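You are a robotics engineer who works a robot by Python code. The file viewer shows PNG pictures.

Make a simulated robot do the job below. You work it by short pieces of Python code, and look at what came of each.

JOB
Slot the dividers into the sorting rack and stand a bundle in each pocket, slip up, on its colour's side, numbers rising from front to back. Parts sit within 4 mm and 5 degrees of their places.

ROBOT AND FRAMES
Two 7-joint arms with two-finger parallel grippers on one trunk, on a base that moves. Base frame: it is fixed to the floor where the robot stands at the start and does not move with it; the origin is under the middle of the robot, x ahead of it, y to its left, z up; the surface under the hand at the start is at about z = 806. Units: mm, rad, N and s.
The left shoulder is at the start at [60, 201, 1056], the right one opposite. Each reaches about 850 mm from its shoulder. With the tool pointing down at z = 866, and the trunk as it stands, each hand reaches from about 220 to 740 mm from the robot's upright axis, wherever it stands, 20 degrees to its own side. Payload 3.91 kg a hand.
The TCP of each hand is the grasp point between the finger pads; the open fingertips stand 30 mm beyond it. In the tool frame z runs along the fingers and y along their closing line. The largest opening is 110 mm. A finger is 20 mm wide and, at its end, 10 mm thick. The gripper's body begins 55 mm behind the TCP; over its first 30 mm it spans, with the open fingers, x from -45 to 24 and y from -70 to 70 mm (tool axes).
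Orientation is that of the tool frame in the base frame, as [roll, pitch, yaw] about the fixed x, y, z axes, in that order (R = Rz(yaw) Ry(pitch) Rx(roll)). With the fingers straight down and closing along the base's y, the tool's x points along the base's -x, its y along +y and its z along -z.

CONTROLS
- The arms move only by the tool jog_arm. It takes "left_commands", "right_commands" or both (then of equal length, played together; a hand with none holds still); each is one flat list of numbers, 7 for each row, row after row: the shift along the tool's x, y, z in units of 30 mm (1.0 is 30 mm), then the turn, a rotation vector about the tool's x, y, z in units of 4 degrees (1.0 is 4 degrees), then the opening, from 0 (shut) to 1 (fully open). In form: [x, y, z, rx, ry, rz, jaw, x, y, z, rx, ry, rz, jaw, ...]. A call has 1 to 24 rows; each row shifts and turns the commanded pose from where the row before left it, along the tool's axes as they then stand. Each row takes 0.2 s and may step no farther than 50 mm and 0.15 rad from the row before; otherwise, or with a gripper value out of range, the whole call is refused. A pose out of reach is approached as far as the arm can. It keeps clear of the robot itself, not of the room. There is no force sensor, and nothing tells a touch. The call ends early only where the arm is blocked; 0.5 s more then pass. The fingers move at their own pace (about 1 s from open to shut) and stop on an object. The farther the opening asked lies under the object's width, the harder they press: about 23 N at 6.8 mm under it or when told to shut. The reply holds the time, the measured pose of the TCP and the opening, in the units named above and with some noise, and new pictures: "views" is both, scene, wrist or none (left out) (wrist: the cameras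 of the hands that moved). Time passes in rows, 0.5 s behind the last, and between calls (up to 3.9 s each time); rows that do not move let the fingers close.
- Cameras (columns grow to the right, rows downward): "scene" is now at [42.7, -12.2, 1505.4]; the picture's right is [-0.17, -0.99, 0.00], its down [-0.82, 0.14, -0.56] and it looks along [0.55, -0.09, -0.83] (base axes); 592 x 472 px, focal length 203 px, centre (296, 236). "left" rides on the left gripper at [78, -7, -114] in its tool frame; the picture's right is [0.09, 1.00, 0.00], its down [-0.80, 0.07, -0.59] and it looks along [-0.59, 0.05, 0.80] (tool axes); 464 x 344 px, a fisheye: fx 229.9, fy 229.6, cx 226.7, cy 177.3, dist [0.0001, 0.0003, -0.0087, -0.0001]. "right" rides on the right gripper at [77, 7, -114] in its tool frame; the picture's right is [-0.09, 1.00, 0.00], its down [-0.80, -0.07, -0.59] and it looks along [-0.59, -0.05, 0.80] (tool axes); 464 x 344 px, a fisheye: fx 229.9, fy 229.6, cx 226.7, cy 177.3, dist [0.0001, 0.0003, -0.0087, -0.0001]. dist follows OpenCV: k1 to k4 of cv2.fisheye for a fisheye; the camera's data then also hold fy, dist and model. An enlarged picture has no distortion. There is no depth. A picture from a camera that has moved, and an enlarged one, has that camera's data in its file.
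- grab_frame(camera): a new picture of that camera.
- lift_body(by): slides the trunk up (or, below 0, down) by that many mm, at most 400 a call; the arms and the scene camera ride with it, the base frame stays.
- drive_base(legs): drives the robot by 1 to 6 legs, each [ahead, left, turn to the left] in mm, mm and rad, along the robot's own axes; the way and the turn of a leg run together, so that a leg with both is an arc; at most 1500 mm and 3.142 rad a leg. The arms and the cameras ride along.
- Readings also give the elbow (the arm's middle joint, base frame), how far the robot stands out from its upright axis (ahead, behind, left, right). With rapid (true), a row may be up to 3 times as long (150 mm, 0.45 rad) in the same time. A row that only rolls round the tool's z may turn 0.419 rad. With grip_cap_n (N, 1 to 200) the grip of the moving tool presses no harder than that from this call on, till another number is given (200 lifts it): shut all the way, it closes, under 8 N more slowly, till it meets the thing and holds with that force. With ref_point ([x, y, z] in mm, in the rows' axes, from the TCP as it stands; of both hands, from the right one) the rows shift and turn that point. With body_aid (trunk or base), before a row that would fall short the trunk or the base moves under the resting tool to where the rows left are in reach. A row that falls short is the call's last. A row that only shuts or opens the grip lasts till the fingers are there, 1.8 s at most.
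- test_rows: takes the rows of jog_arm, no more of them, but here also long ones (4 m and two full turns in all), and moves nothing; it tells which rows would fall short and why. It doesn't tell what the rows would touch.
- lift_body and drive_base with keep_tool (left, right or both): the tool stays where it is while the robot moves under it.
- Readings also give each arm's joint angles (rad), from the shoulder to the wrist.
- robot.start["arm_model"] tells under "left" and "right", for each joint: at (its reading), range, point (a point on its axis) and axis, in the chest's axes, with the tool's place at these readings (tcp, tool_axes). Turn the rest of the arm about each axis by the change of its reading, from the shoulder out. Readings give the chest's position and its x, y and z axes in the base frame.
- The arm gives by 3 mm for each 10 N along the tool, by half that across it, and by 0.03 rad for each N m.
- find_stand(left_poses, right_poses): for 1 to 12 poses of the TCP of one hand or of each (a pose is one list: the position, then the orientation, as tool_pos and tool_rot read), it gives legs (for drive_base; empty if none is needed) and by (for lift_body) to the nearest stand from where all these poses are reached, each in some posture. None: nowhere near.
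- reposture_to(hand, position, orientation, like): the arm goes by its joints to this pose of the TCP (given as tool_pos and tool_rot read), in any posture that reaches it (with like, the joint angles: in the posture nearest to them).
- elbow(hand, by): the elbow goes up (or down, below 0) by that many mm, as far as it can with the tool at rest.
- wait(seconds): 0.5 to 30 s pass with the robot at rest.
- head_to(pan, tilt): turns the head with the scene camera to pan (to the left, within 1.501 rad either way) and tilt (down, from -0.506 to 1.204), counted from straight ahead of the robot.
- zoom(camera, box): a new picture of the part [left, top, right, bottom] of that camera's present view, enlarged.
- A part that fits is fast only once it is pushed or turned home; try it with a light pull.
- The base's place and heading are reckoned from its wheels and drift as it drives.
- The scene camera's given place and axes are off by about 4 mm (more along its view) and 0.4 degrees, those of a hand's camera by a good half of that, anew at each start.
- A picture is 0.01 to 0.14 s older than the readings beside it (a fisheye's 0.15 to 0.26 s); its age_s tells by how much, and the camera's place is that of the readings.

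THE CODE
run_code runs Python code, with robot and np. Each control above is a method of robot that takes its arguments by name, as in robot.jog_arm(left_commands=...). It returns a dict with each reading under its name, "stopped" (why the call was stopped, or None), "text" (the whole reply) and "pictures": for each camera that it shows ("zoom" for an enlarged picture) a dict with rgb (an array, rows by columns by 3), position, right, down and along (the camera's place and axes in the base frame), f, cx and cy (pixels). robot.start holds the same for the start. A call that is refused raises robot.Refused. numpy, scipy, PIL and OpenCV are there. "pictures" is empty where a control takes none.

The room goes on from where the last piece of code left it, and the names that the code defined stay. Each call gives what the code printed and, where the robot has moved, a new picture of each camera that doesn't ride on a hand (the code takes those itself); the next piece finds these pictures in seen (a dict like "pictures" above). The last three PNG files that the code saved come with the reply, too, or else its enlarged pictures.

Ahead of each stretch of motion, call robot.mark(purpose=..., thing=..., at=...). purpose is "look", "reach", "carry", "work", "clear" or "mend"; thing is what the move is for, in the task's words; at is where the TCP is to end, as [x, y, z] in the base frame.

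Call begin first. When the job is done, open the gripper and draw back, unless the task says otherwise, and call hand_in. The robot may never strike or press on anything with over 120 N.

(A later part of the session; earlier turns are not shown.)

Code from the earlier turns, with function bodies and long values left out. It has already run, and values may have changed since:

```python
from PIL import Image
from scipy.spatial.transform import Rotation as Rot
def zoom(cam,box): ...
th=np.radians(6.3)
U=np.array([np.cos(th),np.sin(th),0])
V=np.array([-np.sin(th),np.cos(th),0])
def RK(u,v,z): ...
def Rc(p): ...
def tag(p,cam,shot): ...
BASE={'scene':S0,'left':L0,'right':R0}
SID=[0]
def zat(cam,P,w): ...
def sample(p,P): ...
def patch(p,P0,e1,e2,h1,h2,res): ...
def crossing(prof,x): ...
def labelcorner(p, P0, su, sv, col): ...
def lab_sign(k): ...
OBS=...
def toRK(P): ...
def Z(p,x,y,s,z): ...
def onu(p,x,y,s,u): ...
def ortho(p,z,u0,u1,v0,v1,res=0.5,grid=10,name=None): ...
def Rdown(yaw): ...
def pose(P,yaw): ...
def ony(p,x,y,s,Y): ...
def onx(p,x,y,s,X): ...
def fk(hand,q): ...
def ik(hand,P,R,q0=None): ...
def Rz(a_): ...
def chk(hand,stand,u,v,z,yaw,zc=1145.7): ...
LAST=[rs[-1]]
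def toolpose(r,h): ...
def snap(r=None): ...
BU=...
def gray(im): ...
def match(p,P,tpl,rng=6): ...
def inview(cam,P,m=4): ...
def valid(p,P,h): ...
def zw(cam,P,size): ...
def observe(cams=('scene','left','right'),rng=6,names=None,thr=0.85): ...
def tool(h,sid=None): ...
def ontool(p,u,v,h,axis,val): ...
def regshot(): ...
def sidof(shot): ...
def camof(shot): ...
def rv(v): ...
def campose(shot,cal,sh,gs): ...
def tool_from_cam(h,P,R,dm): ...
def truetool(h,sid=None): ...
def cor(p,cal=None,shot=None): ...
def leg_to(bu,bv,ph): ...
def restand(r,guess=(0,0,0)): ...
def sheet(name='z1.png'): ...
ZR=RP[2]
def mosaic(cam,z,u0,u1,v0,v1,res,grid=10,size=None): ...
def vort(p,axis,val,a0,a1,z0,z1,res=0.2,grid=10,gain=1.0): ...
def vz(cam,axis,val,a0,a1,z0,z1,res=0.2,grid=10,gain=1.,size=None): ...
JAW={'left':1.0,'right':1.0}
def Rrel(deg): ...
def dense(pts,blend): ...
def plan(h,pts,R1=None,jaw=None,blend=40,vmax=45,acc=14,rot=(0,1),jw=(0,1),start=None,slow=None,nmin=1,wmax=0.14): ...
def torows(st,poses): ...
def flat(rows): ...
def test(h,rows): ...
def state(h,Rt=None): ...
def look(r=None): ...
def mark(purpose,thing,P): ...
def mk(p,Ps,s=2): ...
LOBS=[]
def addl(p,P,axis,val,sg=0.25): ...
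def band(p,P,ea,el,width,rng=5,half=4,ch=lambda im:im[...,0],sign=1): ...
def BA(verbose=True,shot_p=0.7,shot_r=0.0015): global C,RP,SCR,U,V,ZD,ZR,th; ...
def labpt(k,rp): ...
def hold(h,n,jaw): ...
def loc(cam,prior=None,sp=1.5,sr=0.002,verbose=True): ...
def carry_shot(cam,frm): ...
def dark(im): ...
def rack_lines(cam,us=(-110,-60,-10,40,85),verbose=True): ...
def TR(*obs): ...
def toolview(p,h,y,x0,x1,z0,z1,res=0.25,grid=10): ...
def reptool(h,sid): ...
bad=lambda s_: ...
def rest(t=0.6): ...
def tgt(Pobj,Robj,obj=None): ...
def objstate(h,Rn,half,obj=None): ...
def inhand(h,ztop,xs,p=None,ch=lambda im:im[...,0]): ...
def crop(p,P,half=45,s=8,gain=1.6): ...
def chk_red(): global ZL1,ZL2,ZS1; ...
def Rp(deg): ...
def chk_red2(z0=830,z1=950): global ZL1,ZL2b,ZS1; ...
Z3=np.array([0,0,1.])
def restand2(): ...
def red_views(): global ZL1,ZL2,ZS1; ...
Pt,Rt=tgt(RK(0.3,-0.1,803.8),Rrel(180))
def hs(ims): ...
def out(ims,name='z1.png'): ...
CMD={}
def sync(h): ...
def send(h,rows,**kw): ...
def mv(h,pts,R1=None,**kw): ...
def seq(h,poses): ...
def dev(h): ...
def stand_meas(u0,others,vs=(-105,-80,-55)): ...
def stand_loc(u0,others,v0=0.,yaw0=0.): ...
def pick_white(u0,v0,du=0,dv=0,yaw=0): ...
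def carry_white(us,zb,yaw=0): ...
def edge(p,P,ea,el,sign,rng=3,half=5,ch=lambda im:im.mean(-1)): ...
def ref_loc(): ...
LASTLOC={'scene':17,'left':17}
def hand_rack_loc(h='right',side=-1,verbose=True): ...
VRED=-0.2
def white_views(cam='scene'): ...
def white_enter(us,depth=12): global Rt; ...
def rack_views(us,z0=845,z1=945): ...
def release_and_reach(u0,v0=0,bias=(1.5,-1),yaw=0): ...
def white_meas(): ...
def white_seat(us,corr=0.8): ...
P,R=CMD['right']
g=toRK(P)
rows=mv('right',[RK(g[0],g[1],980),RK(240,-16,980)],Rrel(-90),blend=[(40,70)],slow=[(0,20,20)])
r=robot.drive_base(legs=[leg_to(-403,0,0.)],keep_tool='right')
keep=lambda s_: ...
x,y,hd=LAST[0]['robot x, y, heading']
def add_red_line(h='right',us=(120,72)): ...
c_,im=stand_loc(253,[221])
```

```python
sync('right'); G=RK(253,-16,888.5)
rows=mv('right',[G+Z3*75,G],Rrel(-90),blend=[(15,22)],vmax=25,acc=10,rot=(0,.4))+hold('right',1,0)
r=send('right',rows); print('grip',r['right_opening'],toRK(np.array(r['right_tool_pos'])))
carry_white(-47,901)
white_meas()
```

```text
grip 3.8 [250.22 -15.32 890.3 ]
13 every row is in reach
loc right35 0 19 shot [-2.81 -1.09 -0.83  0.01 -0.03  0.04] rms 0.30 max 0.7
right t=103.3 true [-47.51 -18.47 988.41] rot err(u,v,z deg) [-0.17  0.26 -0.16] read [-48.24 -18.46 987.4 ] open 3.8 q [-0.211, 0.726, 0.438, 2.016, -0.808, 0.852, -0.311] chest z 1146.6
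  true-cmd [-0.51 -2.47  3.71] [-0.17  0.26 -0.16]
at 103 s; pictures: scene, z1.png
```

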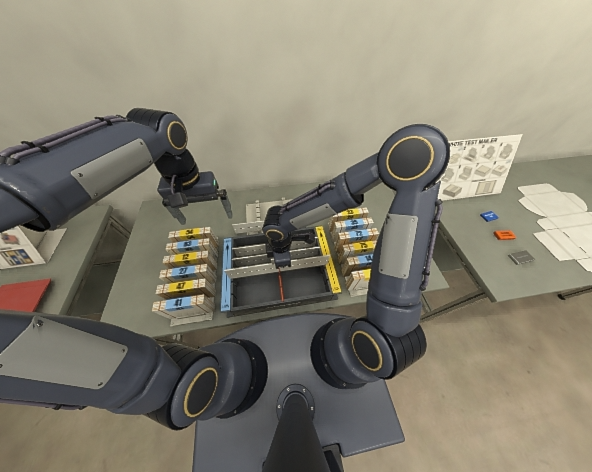

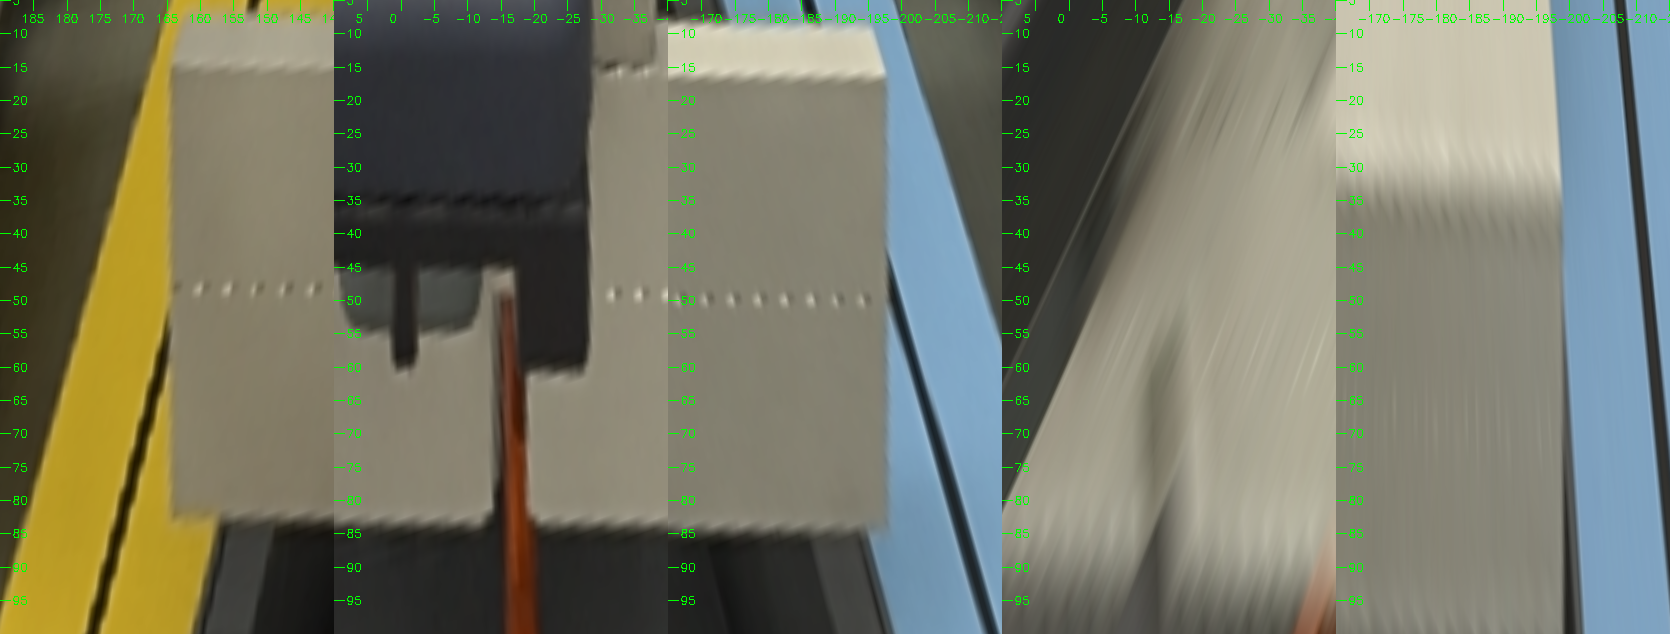

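```python
OBJ=[np.array([-16.5,0,83.5]),rv([0,np.radians(0.24),0])]
white_enter(-48)
```

```text
obj bottom [-47.85  -2.23 904.86] ends [ -48.34 -183.22  906.17] [-47.35 178.77 903.55] rot err [-0.41  0.26 -0.16]
loc right36 0 19 shot [-2.94 -1.66 -0.65  0.02  0.02  0.01] rms 0.24 max 0.4
right t=106.4 true [-48.53 -17.45 944.36] rot err(u,v,z deg) [-0.01 -0.35  0.12] read [-48.85 -15.77 944.6 ] open 3.8 q [-0.241, 0.826, 0.349, 2.037, -0.925, 0.724, -0.225] chest z 1146.6
  true-cmd [-0.18 -0.4  -0.4 ] [-0.01 -0.35  0.12]
  obj bottom [-48.05  -0.61 860.93] ends [ -47.66 -181.61  860.95] [-48.44 180.39 860.91] rot err [-0.01 -0.35  0.12]
at 106 s; pictures: scene, z1.png
```

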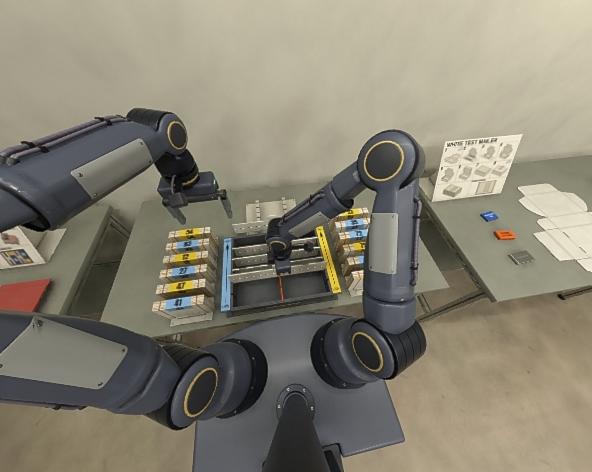

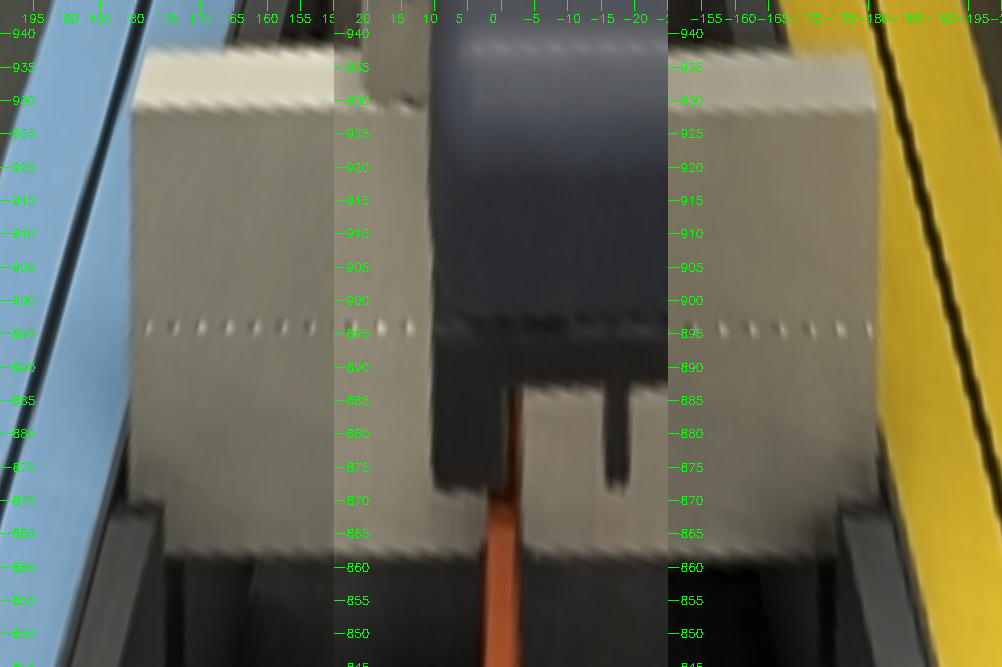

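```python
white_seat(-48)
```

```text
right t=108.6 true [-48.29 -16.77 886.77] rot err(u,v,z deg) [-0.35 -0.33  0.12] read [-49.43 -15.61 886.7 ] open 3.8 q [-0.288, 0.976, 0.227, 2.016, -1.063, 0.588, -0.113] chest z 1146.6
  true-cmd [ 0.06 -0.05  0.54] [-0.35 -0.33  0.12]
  obj bottom [-47.84  -0.43 803.24] ends [ -47.46 -181.42  804.34] [-48.23 180.57 802.14] rot err [-0.35 -0.33  0.12]
at 109 s; pictures: scene, z1.png
```

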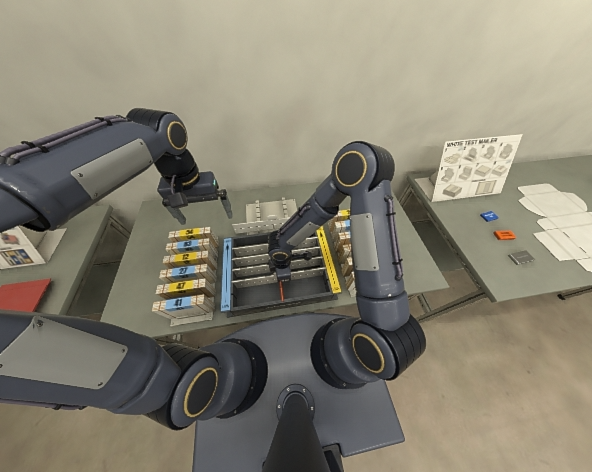

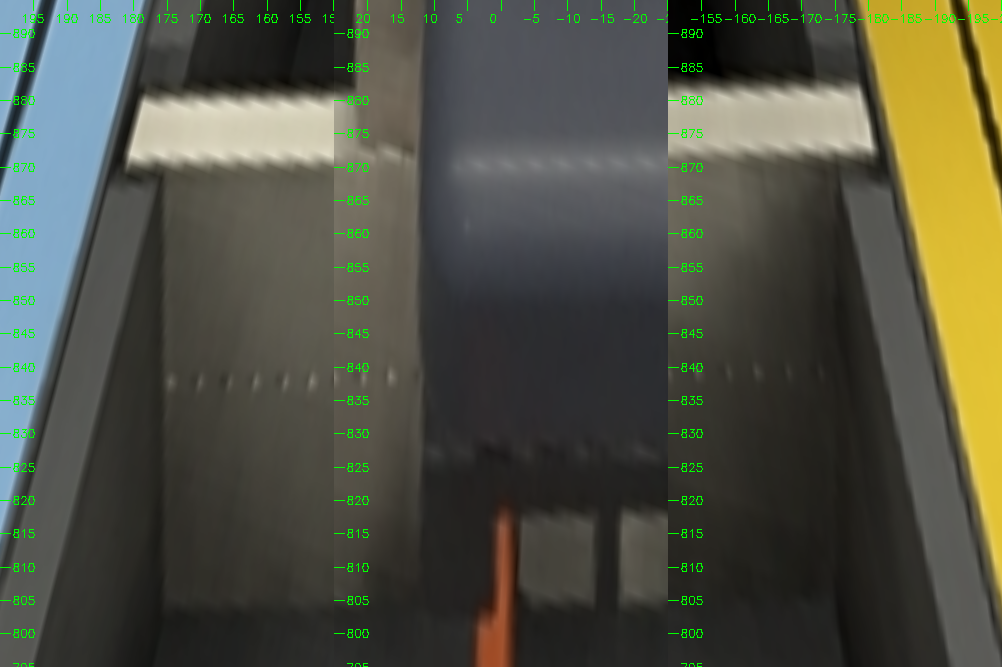

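```python
release_and_reach(221,0,bias=(-1,-1.5))
add_red_line(us=(130,115,72))
pw=tag(zoom('right',[200,0,464,200]),'right',SID[0])
for v in (-110,-80,-50):
    for u,kind in ((143.45,'e'),):
        P=RK(u,v,ZR)
        if valid(pw,P,7):
            c_,g_=edge(pw,P,U,V,1,5); print('wall',round(c_,2),round(g_,2))
c_,im=stand_loc(221,[]); state('right',Rrel(-90)); dev('right'); out([im])
```

```text
11 every row is in reach
red line [array([1.02, 3.44, 5.01]), array([1.04, 3.37, 4.13]), array([0.92, 3.92, 0.77])]
wall -1.59 1.97
wall -1.68 2.12
wall -1.76 3.15
tab -0.1 42.75 0.8
right t=112.5 true [221.27 -15.32 946.41] rot err(u,v,z deg) [ 0.41 -0.43  0.14] read [219.98 -13.9  947.  ] open 18.8 q [-0.131, 1.265, 0.4, 0.894, -0.766, 1.227, -0.937] chest z 1145.8
  true-cmd [1.27 2.18 1.41] [ 0.41 -0.43  0.14]
at 113 s; pictures: scene, z1.png
```

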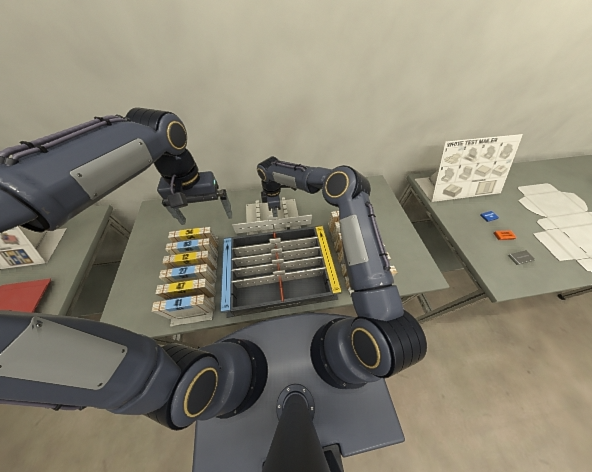

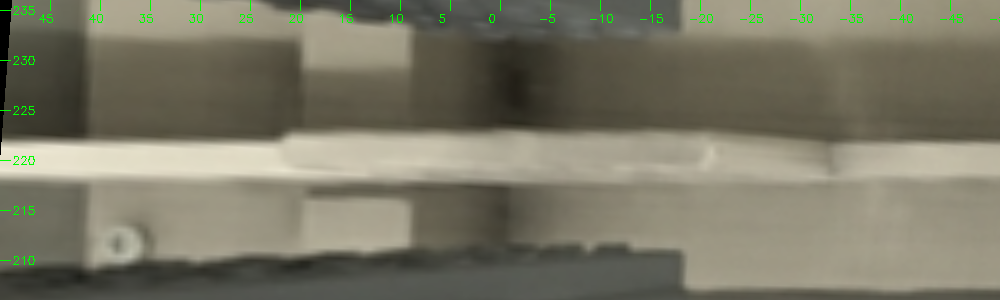

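```python
sync('right'); r=pick_white(221,0)
carry_white(-95.5,ZR+6)
white_meas()
```

```text
grip 3.8 114.4
14 every row is in reach
loc right39 0 18 shot [-3.03 -1.32 -0.1   0.01 -0.03 -0.01] rms 0.17 max 0.5
right t=118.2 true [-97.23 -19.24 962.54] rot err(u,v,z deg) [-0.13  0.37  0.14] read [-97.65 -16.57 962.5 ] open 3.8 q [-0.29, 0.74, 0.396, 2.168, -0.895, 0.724, -0.127] chest z 1146.2
  true-cmd [-1.73 -3.24 -0.49] [-0.13  0.37  0.14]
at 118 s; pictures: scene, z1.png
```

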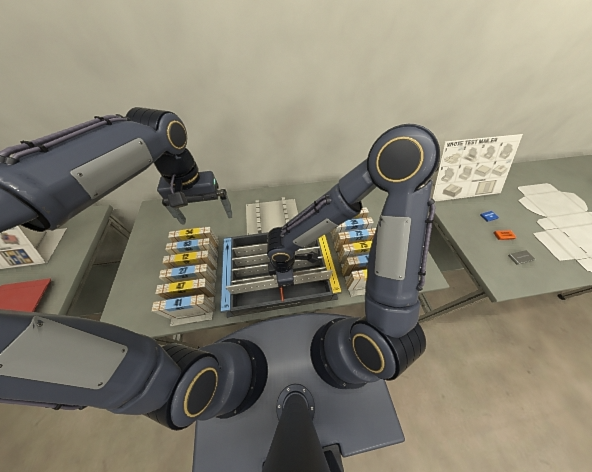

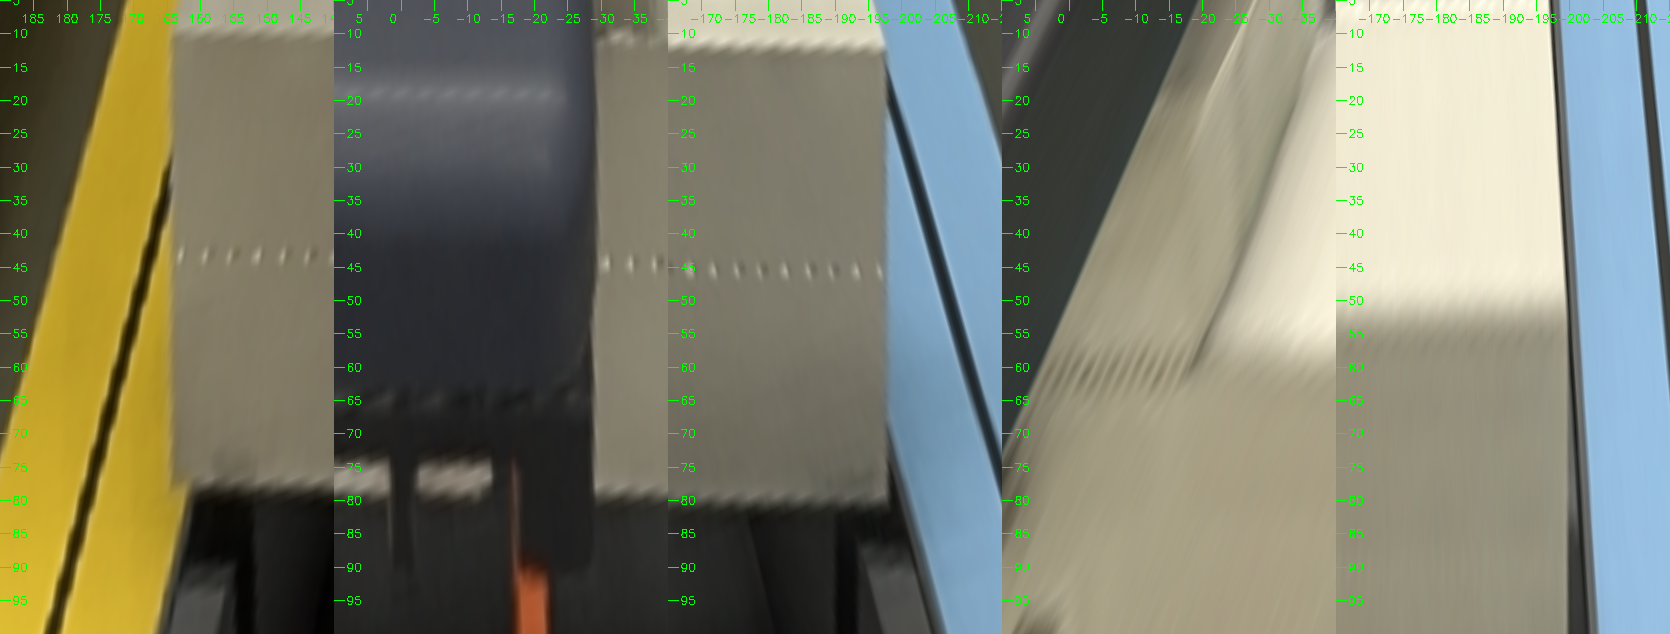

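```python
T,R=truetool('right')
for v in (60,110,160,-150):
    P=RK(-97.3,v,950.5); z=zat('left',P,78)
    if valid(z,P,8): print(v,np.round(band(z,P,U,V,4,rng=3),2),'model u %.2f'%toRK(T+R@[-(v+19.2),0,12])[0])
out([mosaic('left',950.5,-115,-80,130,200,0.1,5)[0]])
```

```text
60 [-0.83  3.92 17.19] model u -97.50
110 [-1.11  3.9  17.86] model u -97.62
160 [-1.38  3.92 20.99] model u -97.74
-150 [0.75 2.77 0.1 ] model u -96.99
at 118 s; pictures: z1.png
```

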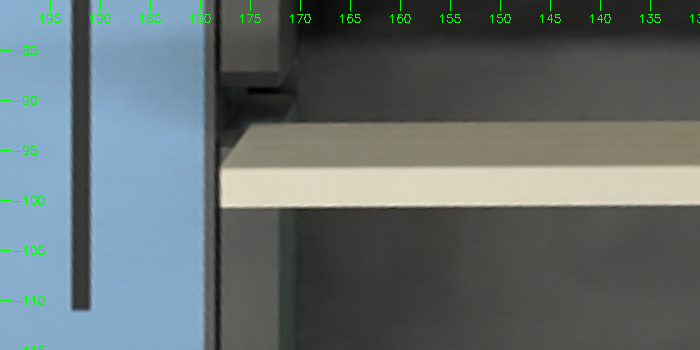

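```python
OBJ=[np.array([-16.6,0.25,79.]),rv([0,0,np.radians(-0.1)])@rv([0,np.radians(0.12),0])]
white_enter(-96)
```

```text
obj bottom [-98.03  -2.82 883.5 ] ends [ -97.28 -183.82  884.28] [-98.79 178.18 882.73] rot err [-0.25  0.37  0.24]
loc right40 0 15 shot [-3.36 -1.05 -1.63 -0.    0.   -0.07] rms 0.22 max 0.5
right t=120.4 true [-95.97 -14.92 940.71] rot err(u,v,z deg) [ 0.55 -0.44 -0.14] read [-96.92 -11.92 941.9 ] open 3.8 q [-0.323, 0.799, 0.337, 2.171, -0.976, 0.646, -0.051] chest z 1146.2
  true-cmd [0.16 2.04 0.41] [ 0.55 -0.44 -0.14]
  obj bottom [-95.54   2.59 861.9 ] ends [ -95.99 -178.4   860.18] [-95.09 183.58 863.63] rot err [ 0.55 -0.44 -0.14]
at 120 s; pictures: scene, z1.png
```

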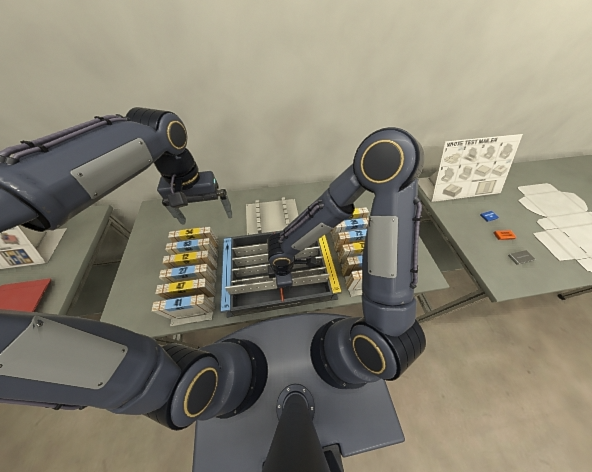

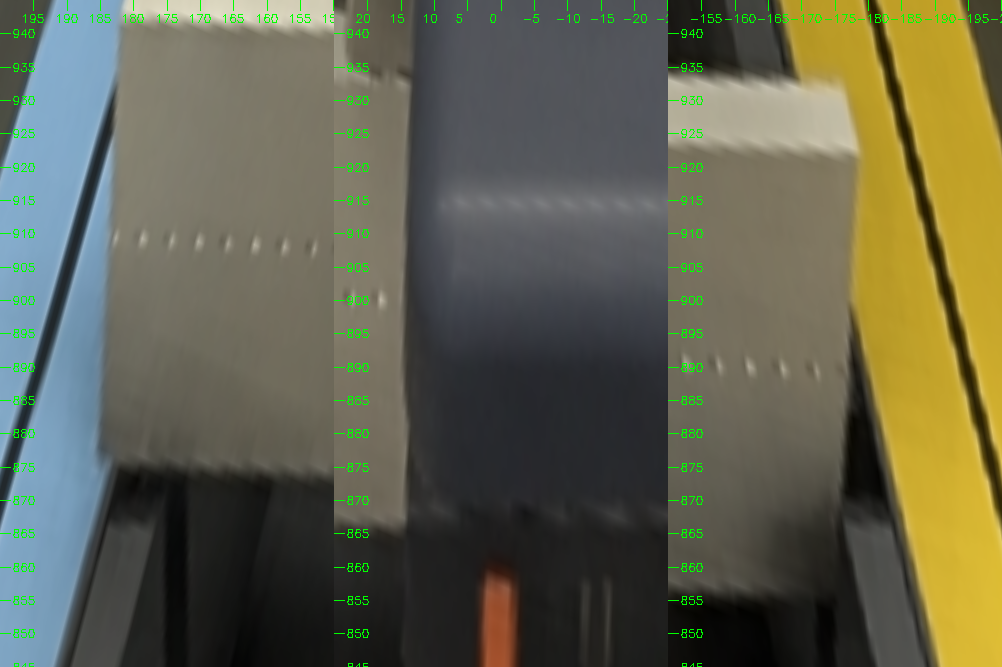

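```python
mark('mend','white cross divider',RK(-96,-16,940))
P,R=CMD['right']
send('right',seq('right',[(P+Z3*3-V*0.5,R,0),(P+Z3*5-V*1.7,R,0),(P+Z3*5.5-V*2.3,R,0)])); rest(0.5)
ref_loc(); hand_rack_loc(); state('right',Rt); dev('right'); objstate('right',Rrel(-90),181)
for v in (60,110,160):
    zt=toRK(truetool('right')[0])[2]-11+v*0.05; P=RK(-96.3,v,zt); z=zat('left',P,78); print(v,np.round(band(z,P,U,V,4,rng=3),2))
out(rack_views(-96,850,950)+[mosaic('left',875,-115,-80,160,200,0.1,5,size=100)[0]])
```

```text
loc right41 0 16 shot [-2.6  -0.4  -0.    0.02  0.04 -0.06] rms 0.26 max 0.6
right t=121.8 true [-95.86 -17.59 945.35] rot err(u,v,z deg) [-0.22 -0.39 -0.16] read [-97.39 -15.19 945.1 ] open 3.8 q [-0.321, 0.785, 0.344, 2.169, -0.96, 0.67, -0.065] chest z 1146.2
  true-cmd [ 0.27  1.67 -0.44] [-0.22 -0.39 -0.16]
  obj bottom [-95.51  -1.14 866.32] ends [ -96.   -182.13  867.03] [-95.01 179.86 865.61] rot err [-0.22 -0.39 -0.16]
60 [ 0.34  3.9  18.24]
110 [ 0.39  3.89 18.92]
160 [ 0.48  3.89 18.97]
at 122 s; pictures: scene, z1.png
```

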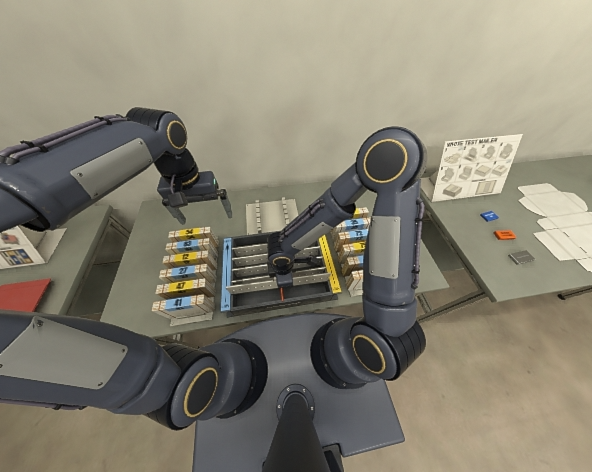

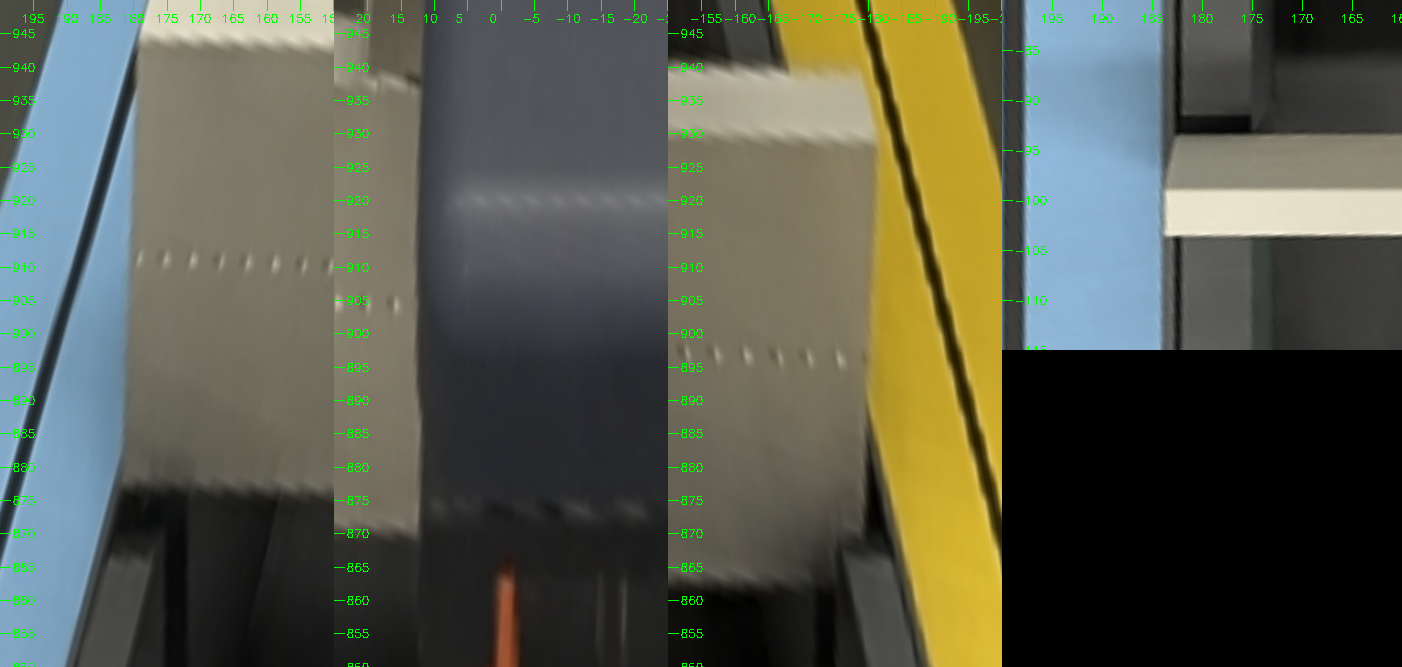

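```python
sync('right'); T,R=CMD['right']
def Rq(deg): return rv(U*np.radians(deg))@Rrel(-90)
Rw=rv(Z3*np.radians(-0.08))@Rq(2.2); Pw=RK(-95.9,1.4,869)
OBJ=[R.T@(Pw-T),R.T@Rw]; print(OBJ[0],np.degrees(Rot.from_matrix(OBJ[1]).as_rotvec()))
sq=[(0.3,869,2.2),(-0.3,868.5,2.0),(-0.4,867.3,1.4),(-0.4,865.5,0.8),(-0.4,863.3,0.3),(-0.4,861,0)]
ps=[(*tgt(RK(-96.3,v,z),Rq(a_)),0) for v,z,a_ in sq]; Rt=ps[-1][1]
send('right',seq('right',ps)); rest(0.5); ref_loc(); hand_rack_loc(); state('right',Rt); dev('right'); objstate('right',Rrel(-90),181)
out(rack_views(-96))
```

```text
[-19.13   0.64  76.31] [-0.39 -2.3  -0.17]
loc right42 0 15 shot [-2.96 -1.57 -1.39  0.01 -0.08  0.02] rms 0.23 max 0.4
right t=123.8 true [-96.64 -16.95 938.02] rot err(u,v,z deg) [ 0.16  0.2  -0.01] read [-98.08 -14.21 937.4 ] open 3.8 q [-0.351, 0.82, 0.325, 2.154, -0.97, 0.689, -0.042] chest z 1146.2
  true-cmd [-0.4 -0.5 -0. ] [ 0.16  0.2  -0.01]
  obj bottom [-96.97  -0.69 861.04] ends [ -97.   -181.69  860.54] [-96.95 180.31 861.54] rot err [ 0.16  0.2  -0.01]
at 124 s; pictures: scene, z1.png
```

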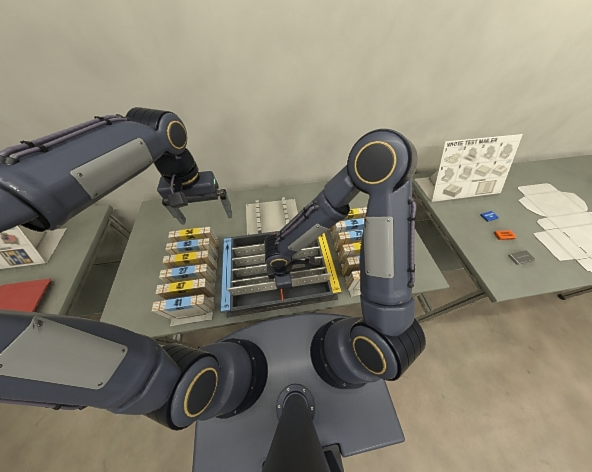

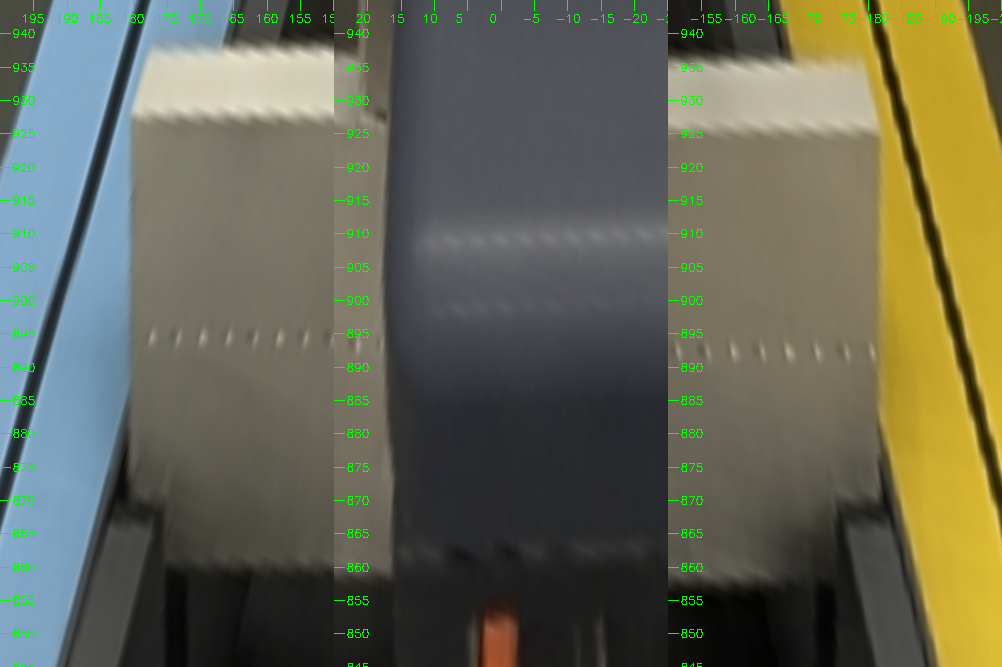

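```python
mark('carry','white cross divider',RK(-96,-16,881))
white_seat(-96,corr=0.6)
```

```text
right t=126.0 true [-96.78 -15.86 882.5 ] rot err(u,v,z deg) [-0.24  0.03 -0.03] read [-97.5  -13.47 883.4 ] open 3.8 q [-0.415, 0.979, 0.185, 2.133, -1.138, 0.546, 0.108] chest z 1146.3
  true-cmd [-0.54  0.29  2.67] [-0.24  0.03 -0.03]
  obj bottom [-96.87  -0.13 805.41] ends [ -96.97 -181.13  806.15] [-96.78 180.87 804.66] rot err [-0.24  0.03 -0.03]
at 126 s; pictures: scene, z1.png
```

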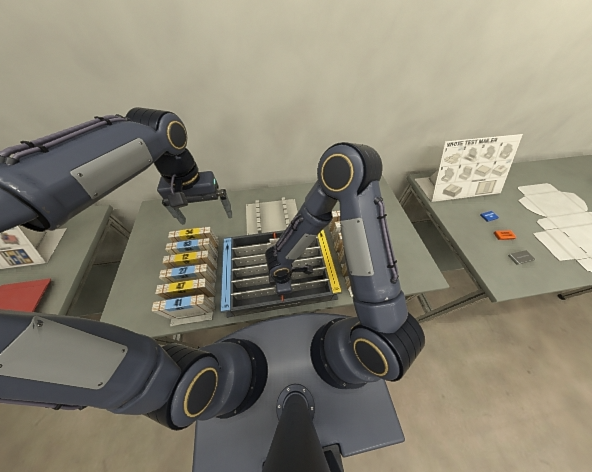

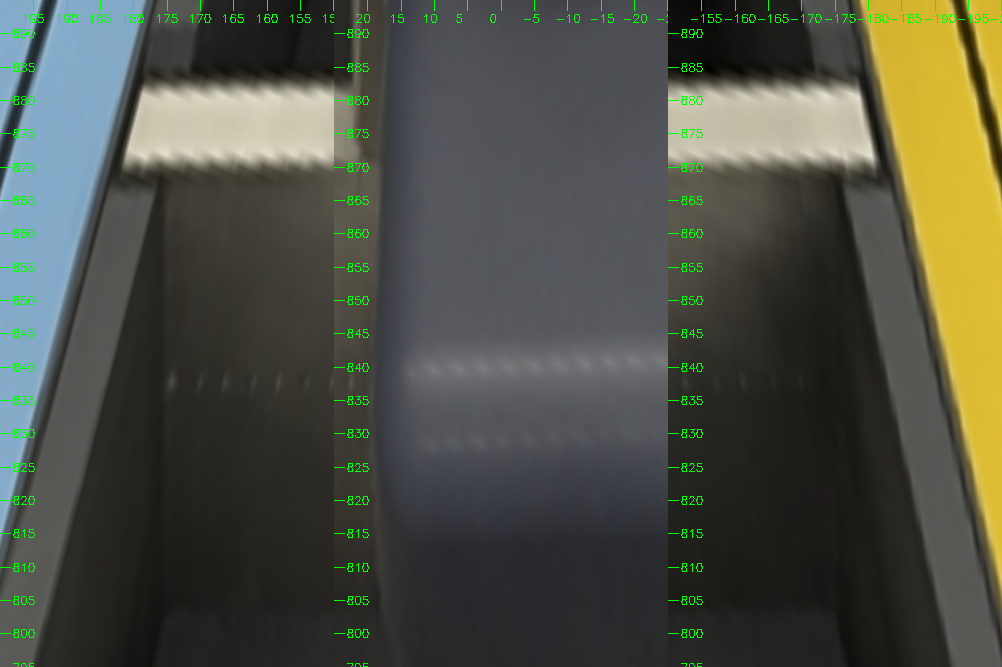

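```python
YAW={'right':-90,'left':90}; SIDE={'right':-1,'left':1}
PU=[-120.8,-72.35,-24.35,23.65,71.65,120.1]
PLACE={}
for k,n in enumerate(['14','27','35','41','72','83']): PLACE[n]=(PU[k],88.1)
for k,n in enumerate(['12','23','38','47','54','75']): PLACE[n]=(PU[k],-88.4)
ORDER=['75','83','72','54','38','41','35','47','23','27','14','12']
HAND={n:('left' if BU[n][1]>0 else 'right') for n in ORDER}
COL={n:('blue' if PLACE[n][1]>0 else 'yellow') for n in ORDER}
ZT=918.8; ZG=ZT+8; JPRE=46/110; JREL=36.5/110
def name(n): return '%s bundle %s'%(COL[n],n)
def reach_rows(h,n,rise=990):
    g=toRK(CMD[h][0]); u,v=BU[n]
    return mv(h,[RK(g[0],g[1],rise),RK(u,v,rise),RK(u,v,962)],Rrel(YAW[h]),jaw=JPRE,blend=[(32,60),(70,24)],slow=[(0,28,18)],jw=(0.25,0.7),rot=(.2,.8))
def bundle_loc(h,n,show=True):
    u0,v0=BU[n]; s=SIDE[h]; s_=h+str(SID[0]); pw=tag(zoom(h,[140,0,320,200]),h,SID[0]); info=[]
    for it in range(2):
        LOBS[:]=[l for l in LOBS if l[0]!=s_]; rng=6 if it==0 else 1.5; info=[]
        for dv in (75,66,50,30,15):
            P=RK(u0,v0+s*dv,ZT)
            if not valid(pw,P,5): continue
            c_,w_,g_=band(pw,P,U,V,30,rng=rng,half=2.5,ch=lambda im:im.max(-1)); info.append((dv,round(c_,1),round(w_,1),round(float(g_),1)))
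            if g_>1.5 and abs(w_-30)<1.2: addl(pw,P+U*c_,'u',u0,0.2)
        for dv,sg,ch in ((81,-1,lambda im:im.mean(-1)),(40,-1,None),(-40,1,None)):
            if ch is None: ch=(lambda im:im[...,2]-im[...,0]) if COL[n]=='blue' else (lambda im:im[...,0]-im[...,2])
            P=RK(u0,v0+s*dv,ZT); c_,g_=edge(pw,P,V*s,U,sg,rng+(1 if it==0 else 0),half=9,ch=ch); info.append((dv,round(c_,1),round(float(g_),1)))
            if g_>1.2: addl(pw,P+V*s*c_,'v',v0+s*dv,0.2)
        loc(h,sp=3,sr=0.0012,verbose=False)
    print(h,n,info)
    return ortho(pw,ZT,u0-25,u0+25,v0-90,v0+90,0.25,10)
P,R=CMD['right']; mark('clear','white cross divider',P+Z3*60); send('right',hold('right',1,18/110))
mark('reach',name('75'),RK(*BU['75'],ZG))
rows=reach_rows('right','75'); print(len(rows),test('right',rows)); send('right',rows); rest(0.5)
im=bundle_loc('right','75'); state('right',Rrel(-90)); dev('right'); out([im])
ref_loc()
i1,_=mosaic('scene',872.5,-160,160,-200,200,0.4,20,size=430); i2,_=mosaic('left',872.5,-160,160,-200,200,0.4,20,size=430); out([i1,i2],'z2.png')
```

```text
13 every row is in reach
right 75 [(75, np.float64(-0.1), np.float64(29.0), 10.5), (66, np.float64(0.0), np.float64(29.1), 11.8), (50, np.float64(0.0), np.float64(29.4), 11.9), (30, np.float64(-0.0), np.float64(29.4), 14.0), (15, np.float64(-0.0), np.float64(29.4), 15.9), (81, np.float64(0.0), 17.6), (40, np.float64(-0.0), 9.7), (-40, np.float64(0.0), 5.7)]
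right t=131.1 true [   3.27 -338.83  958.99] rot err(u,v,z deg) [-0.03  0.07 -0.1 ] read [  -0.53 -336.48  959.3 ] open 46.3 q [0.597, 0.492, 0.302, 1.943, -0.731, 0.747, -1.34] chest z 1146.4
  true-cmd [ 1.27  1.17 -3.01] [-0.03  0.07 -0.1 ]
at 131 s; pictures: scene, z1.png, z2.png
```

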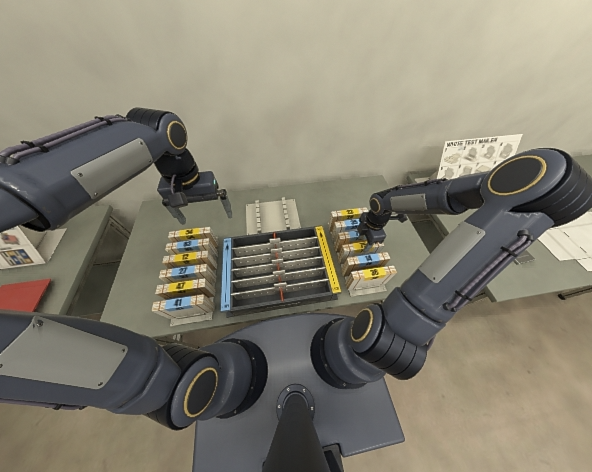

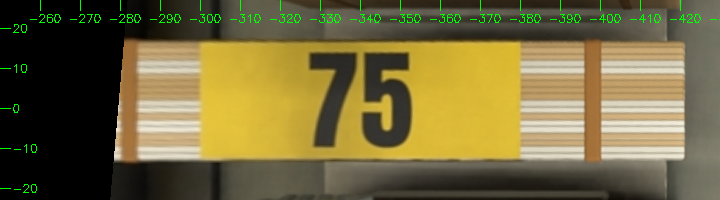

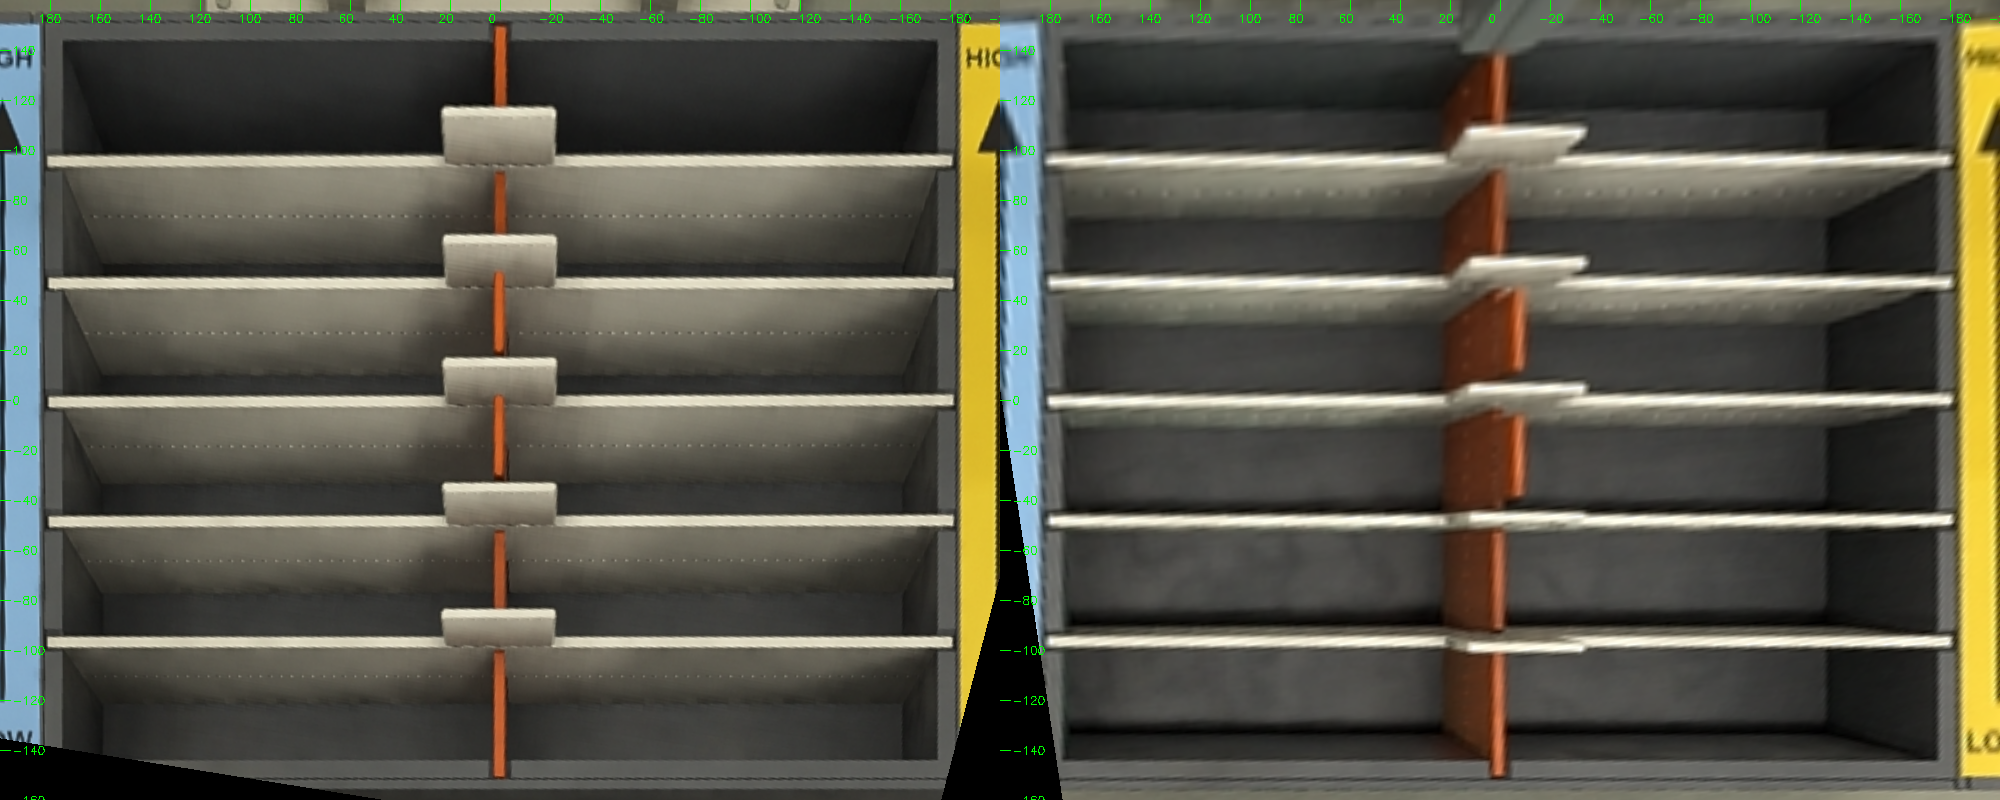

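```python
DIV={}
for us in (-96,-48,0,48,96):
    row=[]
    for v in (150,-150):
        ls=[]
        for c_ in ('scene','left'):
            P=RK(us,v,872.5); z=zat(c_,P,78 if c_=='left' else 99); c,w_,g_=band(z,P,U,V,4,rng=2,half=8)
            o_=toRK(cor(z)['position']); ls.append((us+c,(us+c-o_[0])/(o_[2]-872.5)))
        dz=(ls[0][0]-ls[1][0])/(ls[0][1]-ls[1][1]); row.append((ls[0][0]-ls[0][1]*dz,872.5+dz,ls[0][0]))
    DIV[us]=row; print(us,np.round(row,1).tolist())
for u in (-120,-72,72,120):
    P=RK(u,0,872.5); ls=[]
    for c_ in ('scene','left'):
        z=zat(c_,P,78 if c_=='left' else 99); c,w_,g_=band(z,P,V,U,4,rng=2,half=8); o_=toRK(cor(z)['position']); ls.append((c,(c-o_[1])/(o_[2]-872.5)))
    dz=(ls[0][0]-ls[1][0])/(ls[0][1]-ls[1][1]); print('red',u,round(ls[0][0]-ls[0][1]*dz,1),round(872.5+dz,1))
Image.fromarray(np.zeros((8,8,3),np.uint8)).save('z1.png')
```

```text
-96 [[-96.6, 872.2, -96.7], [-96.4, 871.9, -96.7]]
-48 [[-48.3, 872.2, -48.4], [-47.8, 872.1, -48.0]]
0 [[-0.3, 871.8, -0.6], [0.2, 872.0, -0.0]]
48 [[47.1, 872.0, 46.8], [47.4, 871.6, 46.9]]
96 [[96.0, 871.9, 95.6], [96.0, 872.3, 95.9]]
red -120 0.4 872.0
red -72 0.1 871.2
red 72 0.0 871.9
red 120 -0.0 871.8
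at 131 s; pictures: z1.png
```

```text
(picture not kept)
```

```python
DIVU={-96:-96.5,-48:-48.05,0:-0.05,48:47.25,96:96.0}; ZW=872.0; VRED=0.05
PU=[-120.6,-72.25,-24.2,23.7,71.7,120.2]
for k,n in enumerate(['14','27','35','41','72','83']): PLACE[n]=(PU[k],88.2)
for k,n in enumerate(['12','23','38','47','54','75']): PLACE[n]=(PU[k],-88.2)
DONE=[]; HELD={'left':None,'right':None}; INH={}
def hit(o_,p_,lo,hi):
    d=p_-o_; d=np.where(np.abs(d)<1e-9,1e-9,d); t0=(np.array(lo)-o_)/d; t1=(np.array(hi)-o_)/d
    a_=np.minimum(t0,t1).max(); b_=np.maximum(t0,t1).min(); return a_<b_ and b_>0 and a_<0.995
def visible(h,P,m=3):
    o_=cor(BASE[h])['position']; a_,b_=toRK(o_),toRK(P)
    for n in DONE:
        u,v=PLACE[n]
        if hit(a_,b_,[u-15-m,v-81-m,800],[u+15+m,v+81+m,ZT+m]): return False
    for u in DIVU:
        if hit(a_,b_,[u-2-m,-22-m,873],[u+2+m,22+m,904+m]): return False
    for u in (-24,24):
        if hit(a_,b_,[u-16-m,-2-m,873],[u+16+m,2+m,897]): return False
    T,R=truetool(h); a_,b_=R.T@(o_-T),R.T@(P-T)
    if hit(a_,b_,[-45,-72,-200],[27,72,-53]) or hit(a_,b_,[-12,-36,-60],[12,36,32]): return False
    if HELD[h] and hit(a_,b_,[-84,-17.5,6],[84,17.5,124]): return False
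    return True
def pocket_loc(h,verbose=True):
    s_=h+str(SID[0]); pics=[tag(zoom(h,b_),h,SID[0]) for b_ in ([140,0,320,200],[20,0,230,200],[230,0,440,200],[0,0,464,200])]
    def pic(P,m):
        for p in pics:
            if valid(p,P,m): return p
    T,R=truetool(h); g=toRK(T); nu=nv=0
    for it in range(2):
        LOBS[:]=[l for l in LOBS if l[0]!=s_]; rng=4.5 if it==0 else 1.5; nu=nv=0
        for us,u in DIVU.items():
            if abs(u-g[0])>130: continue
            for v in (-165,-140,-110,-80,-45,45,80,110,140,165):
                P=RK(u,v,ZW); p=pic(P,9)
                if p is None or not(visible(h,P+U*4) and visible(h,P-U*4)): continue
                c_,w_,g_=band(p,P,U,V,4,rng=rng,ch=lambda im:im[...,2])
                if g_>1.5 and abs(w_-4)<0.45: addl(p,P+U*c_,'u',u,0.3); nu+=1
        for v in (-165,-130,-90,-50,50,90,130,165):
            for u,sg in ((143.45,1),(-144.15,-1)):
                P=RK(u,v,ZR); p=pic(P,8)
                if p is None or abs(u-g[0])>130 or not(visible(h,P+U*4) and visible(h,P-U*4)): continue
                c_,g_=edge(p,P,U,V,sg,min(rng,3))
                if it==1 and g_>0.8: addl(p,P+U*c_,'u',u,0.4); nu+=1
        for u in (-135,-110,-72,-24,24,72,110,135):
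            if abs(u-g[0])>150: continue
            for sd in (1,-1):
                for vv,sg in ((184,1),(214,-1)):
                    P=RK(u,vv*sd,ZR); p=pic(P,7)
                    if p is None or not(visible(h,P+V*4) and visible(h,P-V*4)) or (vv==214 and abs(u)>100): continue
                    c_,g_=edge(p,P,V*sd,U,sg,rng,half=4,ch=(lambda im:im[...,2]-im[...,0]) if sd>0 else (lambda im:im[...,0]-im[...,2]))
                    if g_>1.5: addl(p,P+V*sd*c_,'v',vv*sd,0.25); nv+=1
        for u in (-130,-115,-80,-65,65,80,115,130):
            P=RK(u,VRED,ZW); p=pic(P,9)
            if p is None or abs(u-g[0])>170 or not(visible(h,P+V*3,1) and visible(h,P-V*3,1)): continue
            c_,w_,g_=band(p,P,V,U,4,rng=rng,half=3)
            if g_>1.5 and abs(w_-4)<0.6: addl(p,P+V*c_,'v',VRED,0.35); nv+=1
        loc(h,sp=3,sr=0.0012,verbose=verbose and it==1)
    print('  lines u',nu,'v',nv); return pics
def bundle_inhand(h):
    n=HELD[h]; T,R=truetool(h); pw=tag(zoom(h,[140,0,320,200]),h,SID[0]); X,Y=R[:,0],R[:,1]; x0,zt=0.,8.
    cam=R.T@(cor(pw)['position']-T); chs=(lambda im:im[...,2]-im[...,0]) if COL[n]=='blue' else (lambda im:im[...,0]-im[...,2])
    for it in range(2):
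        e1=x0+81+edge(pw,T+R@[x0+81,0,zt],X,Y,-1,4,half=9)[0]; e2=x0+40+edge(pw,T+R@[x0+40,0,zt],X,Y,-1,4,half=9,ch=chs)[0]
        k=41/(e1-e2); zt=cam[2]+(zt-cam[2])*k; x0=cam[0]+(e1-cam[0])*k-81
    a_=np.array([(x,*band(pw,T+R@[x0+x,0,zt],Y,X,29.4,rng=3,half=2.5,ch=lambda im:im.max(-1))) for x in (20,28,36,50,70)])
    k_,y0=np.polyfit(a_[:,0],a_[:,1],1)
    print('  in hand x %.1f y %.1f top z %.1f yaw %.2f'%(x0,y0,zt,np.degrees(k_)),'w',a_[:,2].round(1),'open',LAST[0][h+'_opening'])
    return x0,y0,zt,k_
def send2(rows):
    rows={h:list(r_) for h,r_ in rows.items() if r_}; n=max(len(r_) for r_ in rows.values())
    for h in rows: rows[h]+= [[0,0,0,0,0,0,rows[h][-1][6]]]*(n-len(rows[h]))
    for i in range(0,n,24):
        r=robot.jog_arm(**{h+'_commands':flat(rows[h][i:i+24]) for h in rows})
        if r['stopped']: print('STOPPED',r['stopped']); print(r['text']); raise RuntimeError(r['stopped'])
    for h in rows:
        JAW[h]=rows[h][-1][6]; P,R=CMD[h]
        for w in rows[h]: P=P+R@np.array(w[:3])*30; R=R@rv(np.radians(np.array(w[3:6])*4))
        CMD[h]=(P,R)
    LAST[0]=r; return r
def test2(rows):
    rows={h:list(r_) for h,r_ in rows.items() if r_}; n=max(len(r_) for r_ in rows.values())
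    for h in rows: rows[h]+= [[0,0,0,0,0,0,rows[h][-1][6]]]*(n-len(rows[h]))
    t=robot.test_rows(**{h+'_commands':flat(rows[h][:24]) for h in rows})['text']
    if 'every row is in reach' not in t: raise RuntimeError(t)
    return n
def grasp_rows(h,n):
    u,v=BU[n]; G=RK(u,v,ZG); return mv(h,[G+Z3*22,G],Rrel(YAW[h]),blend=8,vmax=16,acc=8,rot=(0,.5))
def carry_rows(h,n,bias=(0,0)):
    g=toRK(CMD[h][0]); u,v=PLACE[n]; u+=bias[0]; v+=bias[1]
    return mv(h,[RK(g[0],g[1],1068),RK(u,v,1068),RK(u,v,1048)],Rrel(YAW[h]),blend=[(50,70),(60,20)],slow=[(0,20,15)],acc=12,vmax=45)
sync('right'); sync('left')
send2({'right':grasp_rows('right','75')+hold('right',1,0)}); HELD['right']='75'; print('grip',LAST[0]['right_opening'])
mark('carry',name('75'),RK(*PLACE['75'],ZG))
u,v=BU['83']
rows={'right':carry_rows('right','75'),'left':mv('left',[RK(u,v,1060),RK(u,v,962)],Rrel(90),jaw=JPRE,blend=[(150,70)],rot=(0,.85),jw=(.05,.7))}
print(test2(rows)); send2(rows); rest(0.5)
pics=pocket_loc('right'); state('right',Rrel(-90)); dev('right'); INH['right']=bundle_inhand('right')
im=bundle_loc('left','83'); state('left',Rrel(90)); dev('left')
out([im]); out([ortho(pics[3],ZW,-20,160,-230,60,0.3,20)],'z2.png')
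```

```text
grip 29.7
15
loc right45 0 19 shot [-2.46 -0.23 -0.5   0.01 -0.01  0.  ] rms 0.38 max 1.1
  lines u 11 v 8
right t=137.9 true [ 118.52  -89.37 1053.01] rot err(u,v,z deg) [ 0.1   0.32 -0.09] read [ 116.24  -87.26 1053.6 ] open 29.7 q [-0.007, 0.773, 0.452, 1.464, -0.688, 1.199, -0.857] chest z 1146.1
  true-cmd [-1.68 -1.17  5.01] [ 0.1   0.32 -0.09]
  in hand x -0.5 y 0.3 top z 8.7 yaw -0.17 w [29.5 29.4 29.3 29.3 29.4] open 29.7
left 83 [(75, np.float64(-0.7), np.float64(27.8), 16.7), (66, np.float64(-0.6), np.float64(27.7), 15.4), (50, np.float64(0.0), np.float64(29.4), 15.6), (30, np.float64(-0.0), np.float64(29.5), 17.2), (15, np.float64(-0.0), np.float64(29.3), 15.2), (81, np.float64(-0.0), 20.2), (40, np.float64(0.1), 10.8), (-40, np.float64(-0.0), 7.0)]
left t=137.9 true [122.36 342.11 962.88] rot err(u,v,z deg) [ 0.09  0.1  -0.06] read [121.18 340.82 963.4 ] open 45.9 q [0.276, 0.737, 0.054, 1.459, -0.483, 0.92, -1.531] chest z 1146.1
  true-cmd [4.36 2.11 0.88] [ 0.09  0.1  -0.06]
at 138 s; pictures: scene, z1.png, z2.png
```

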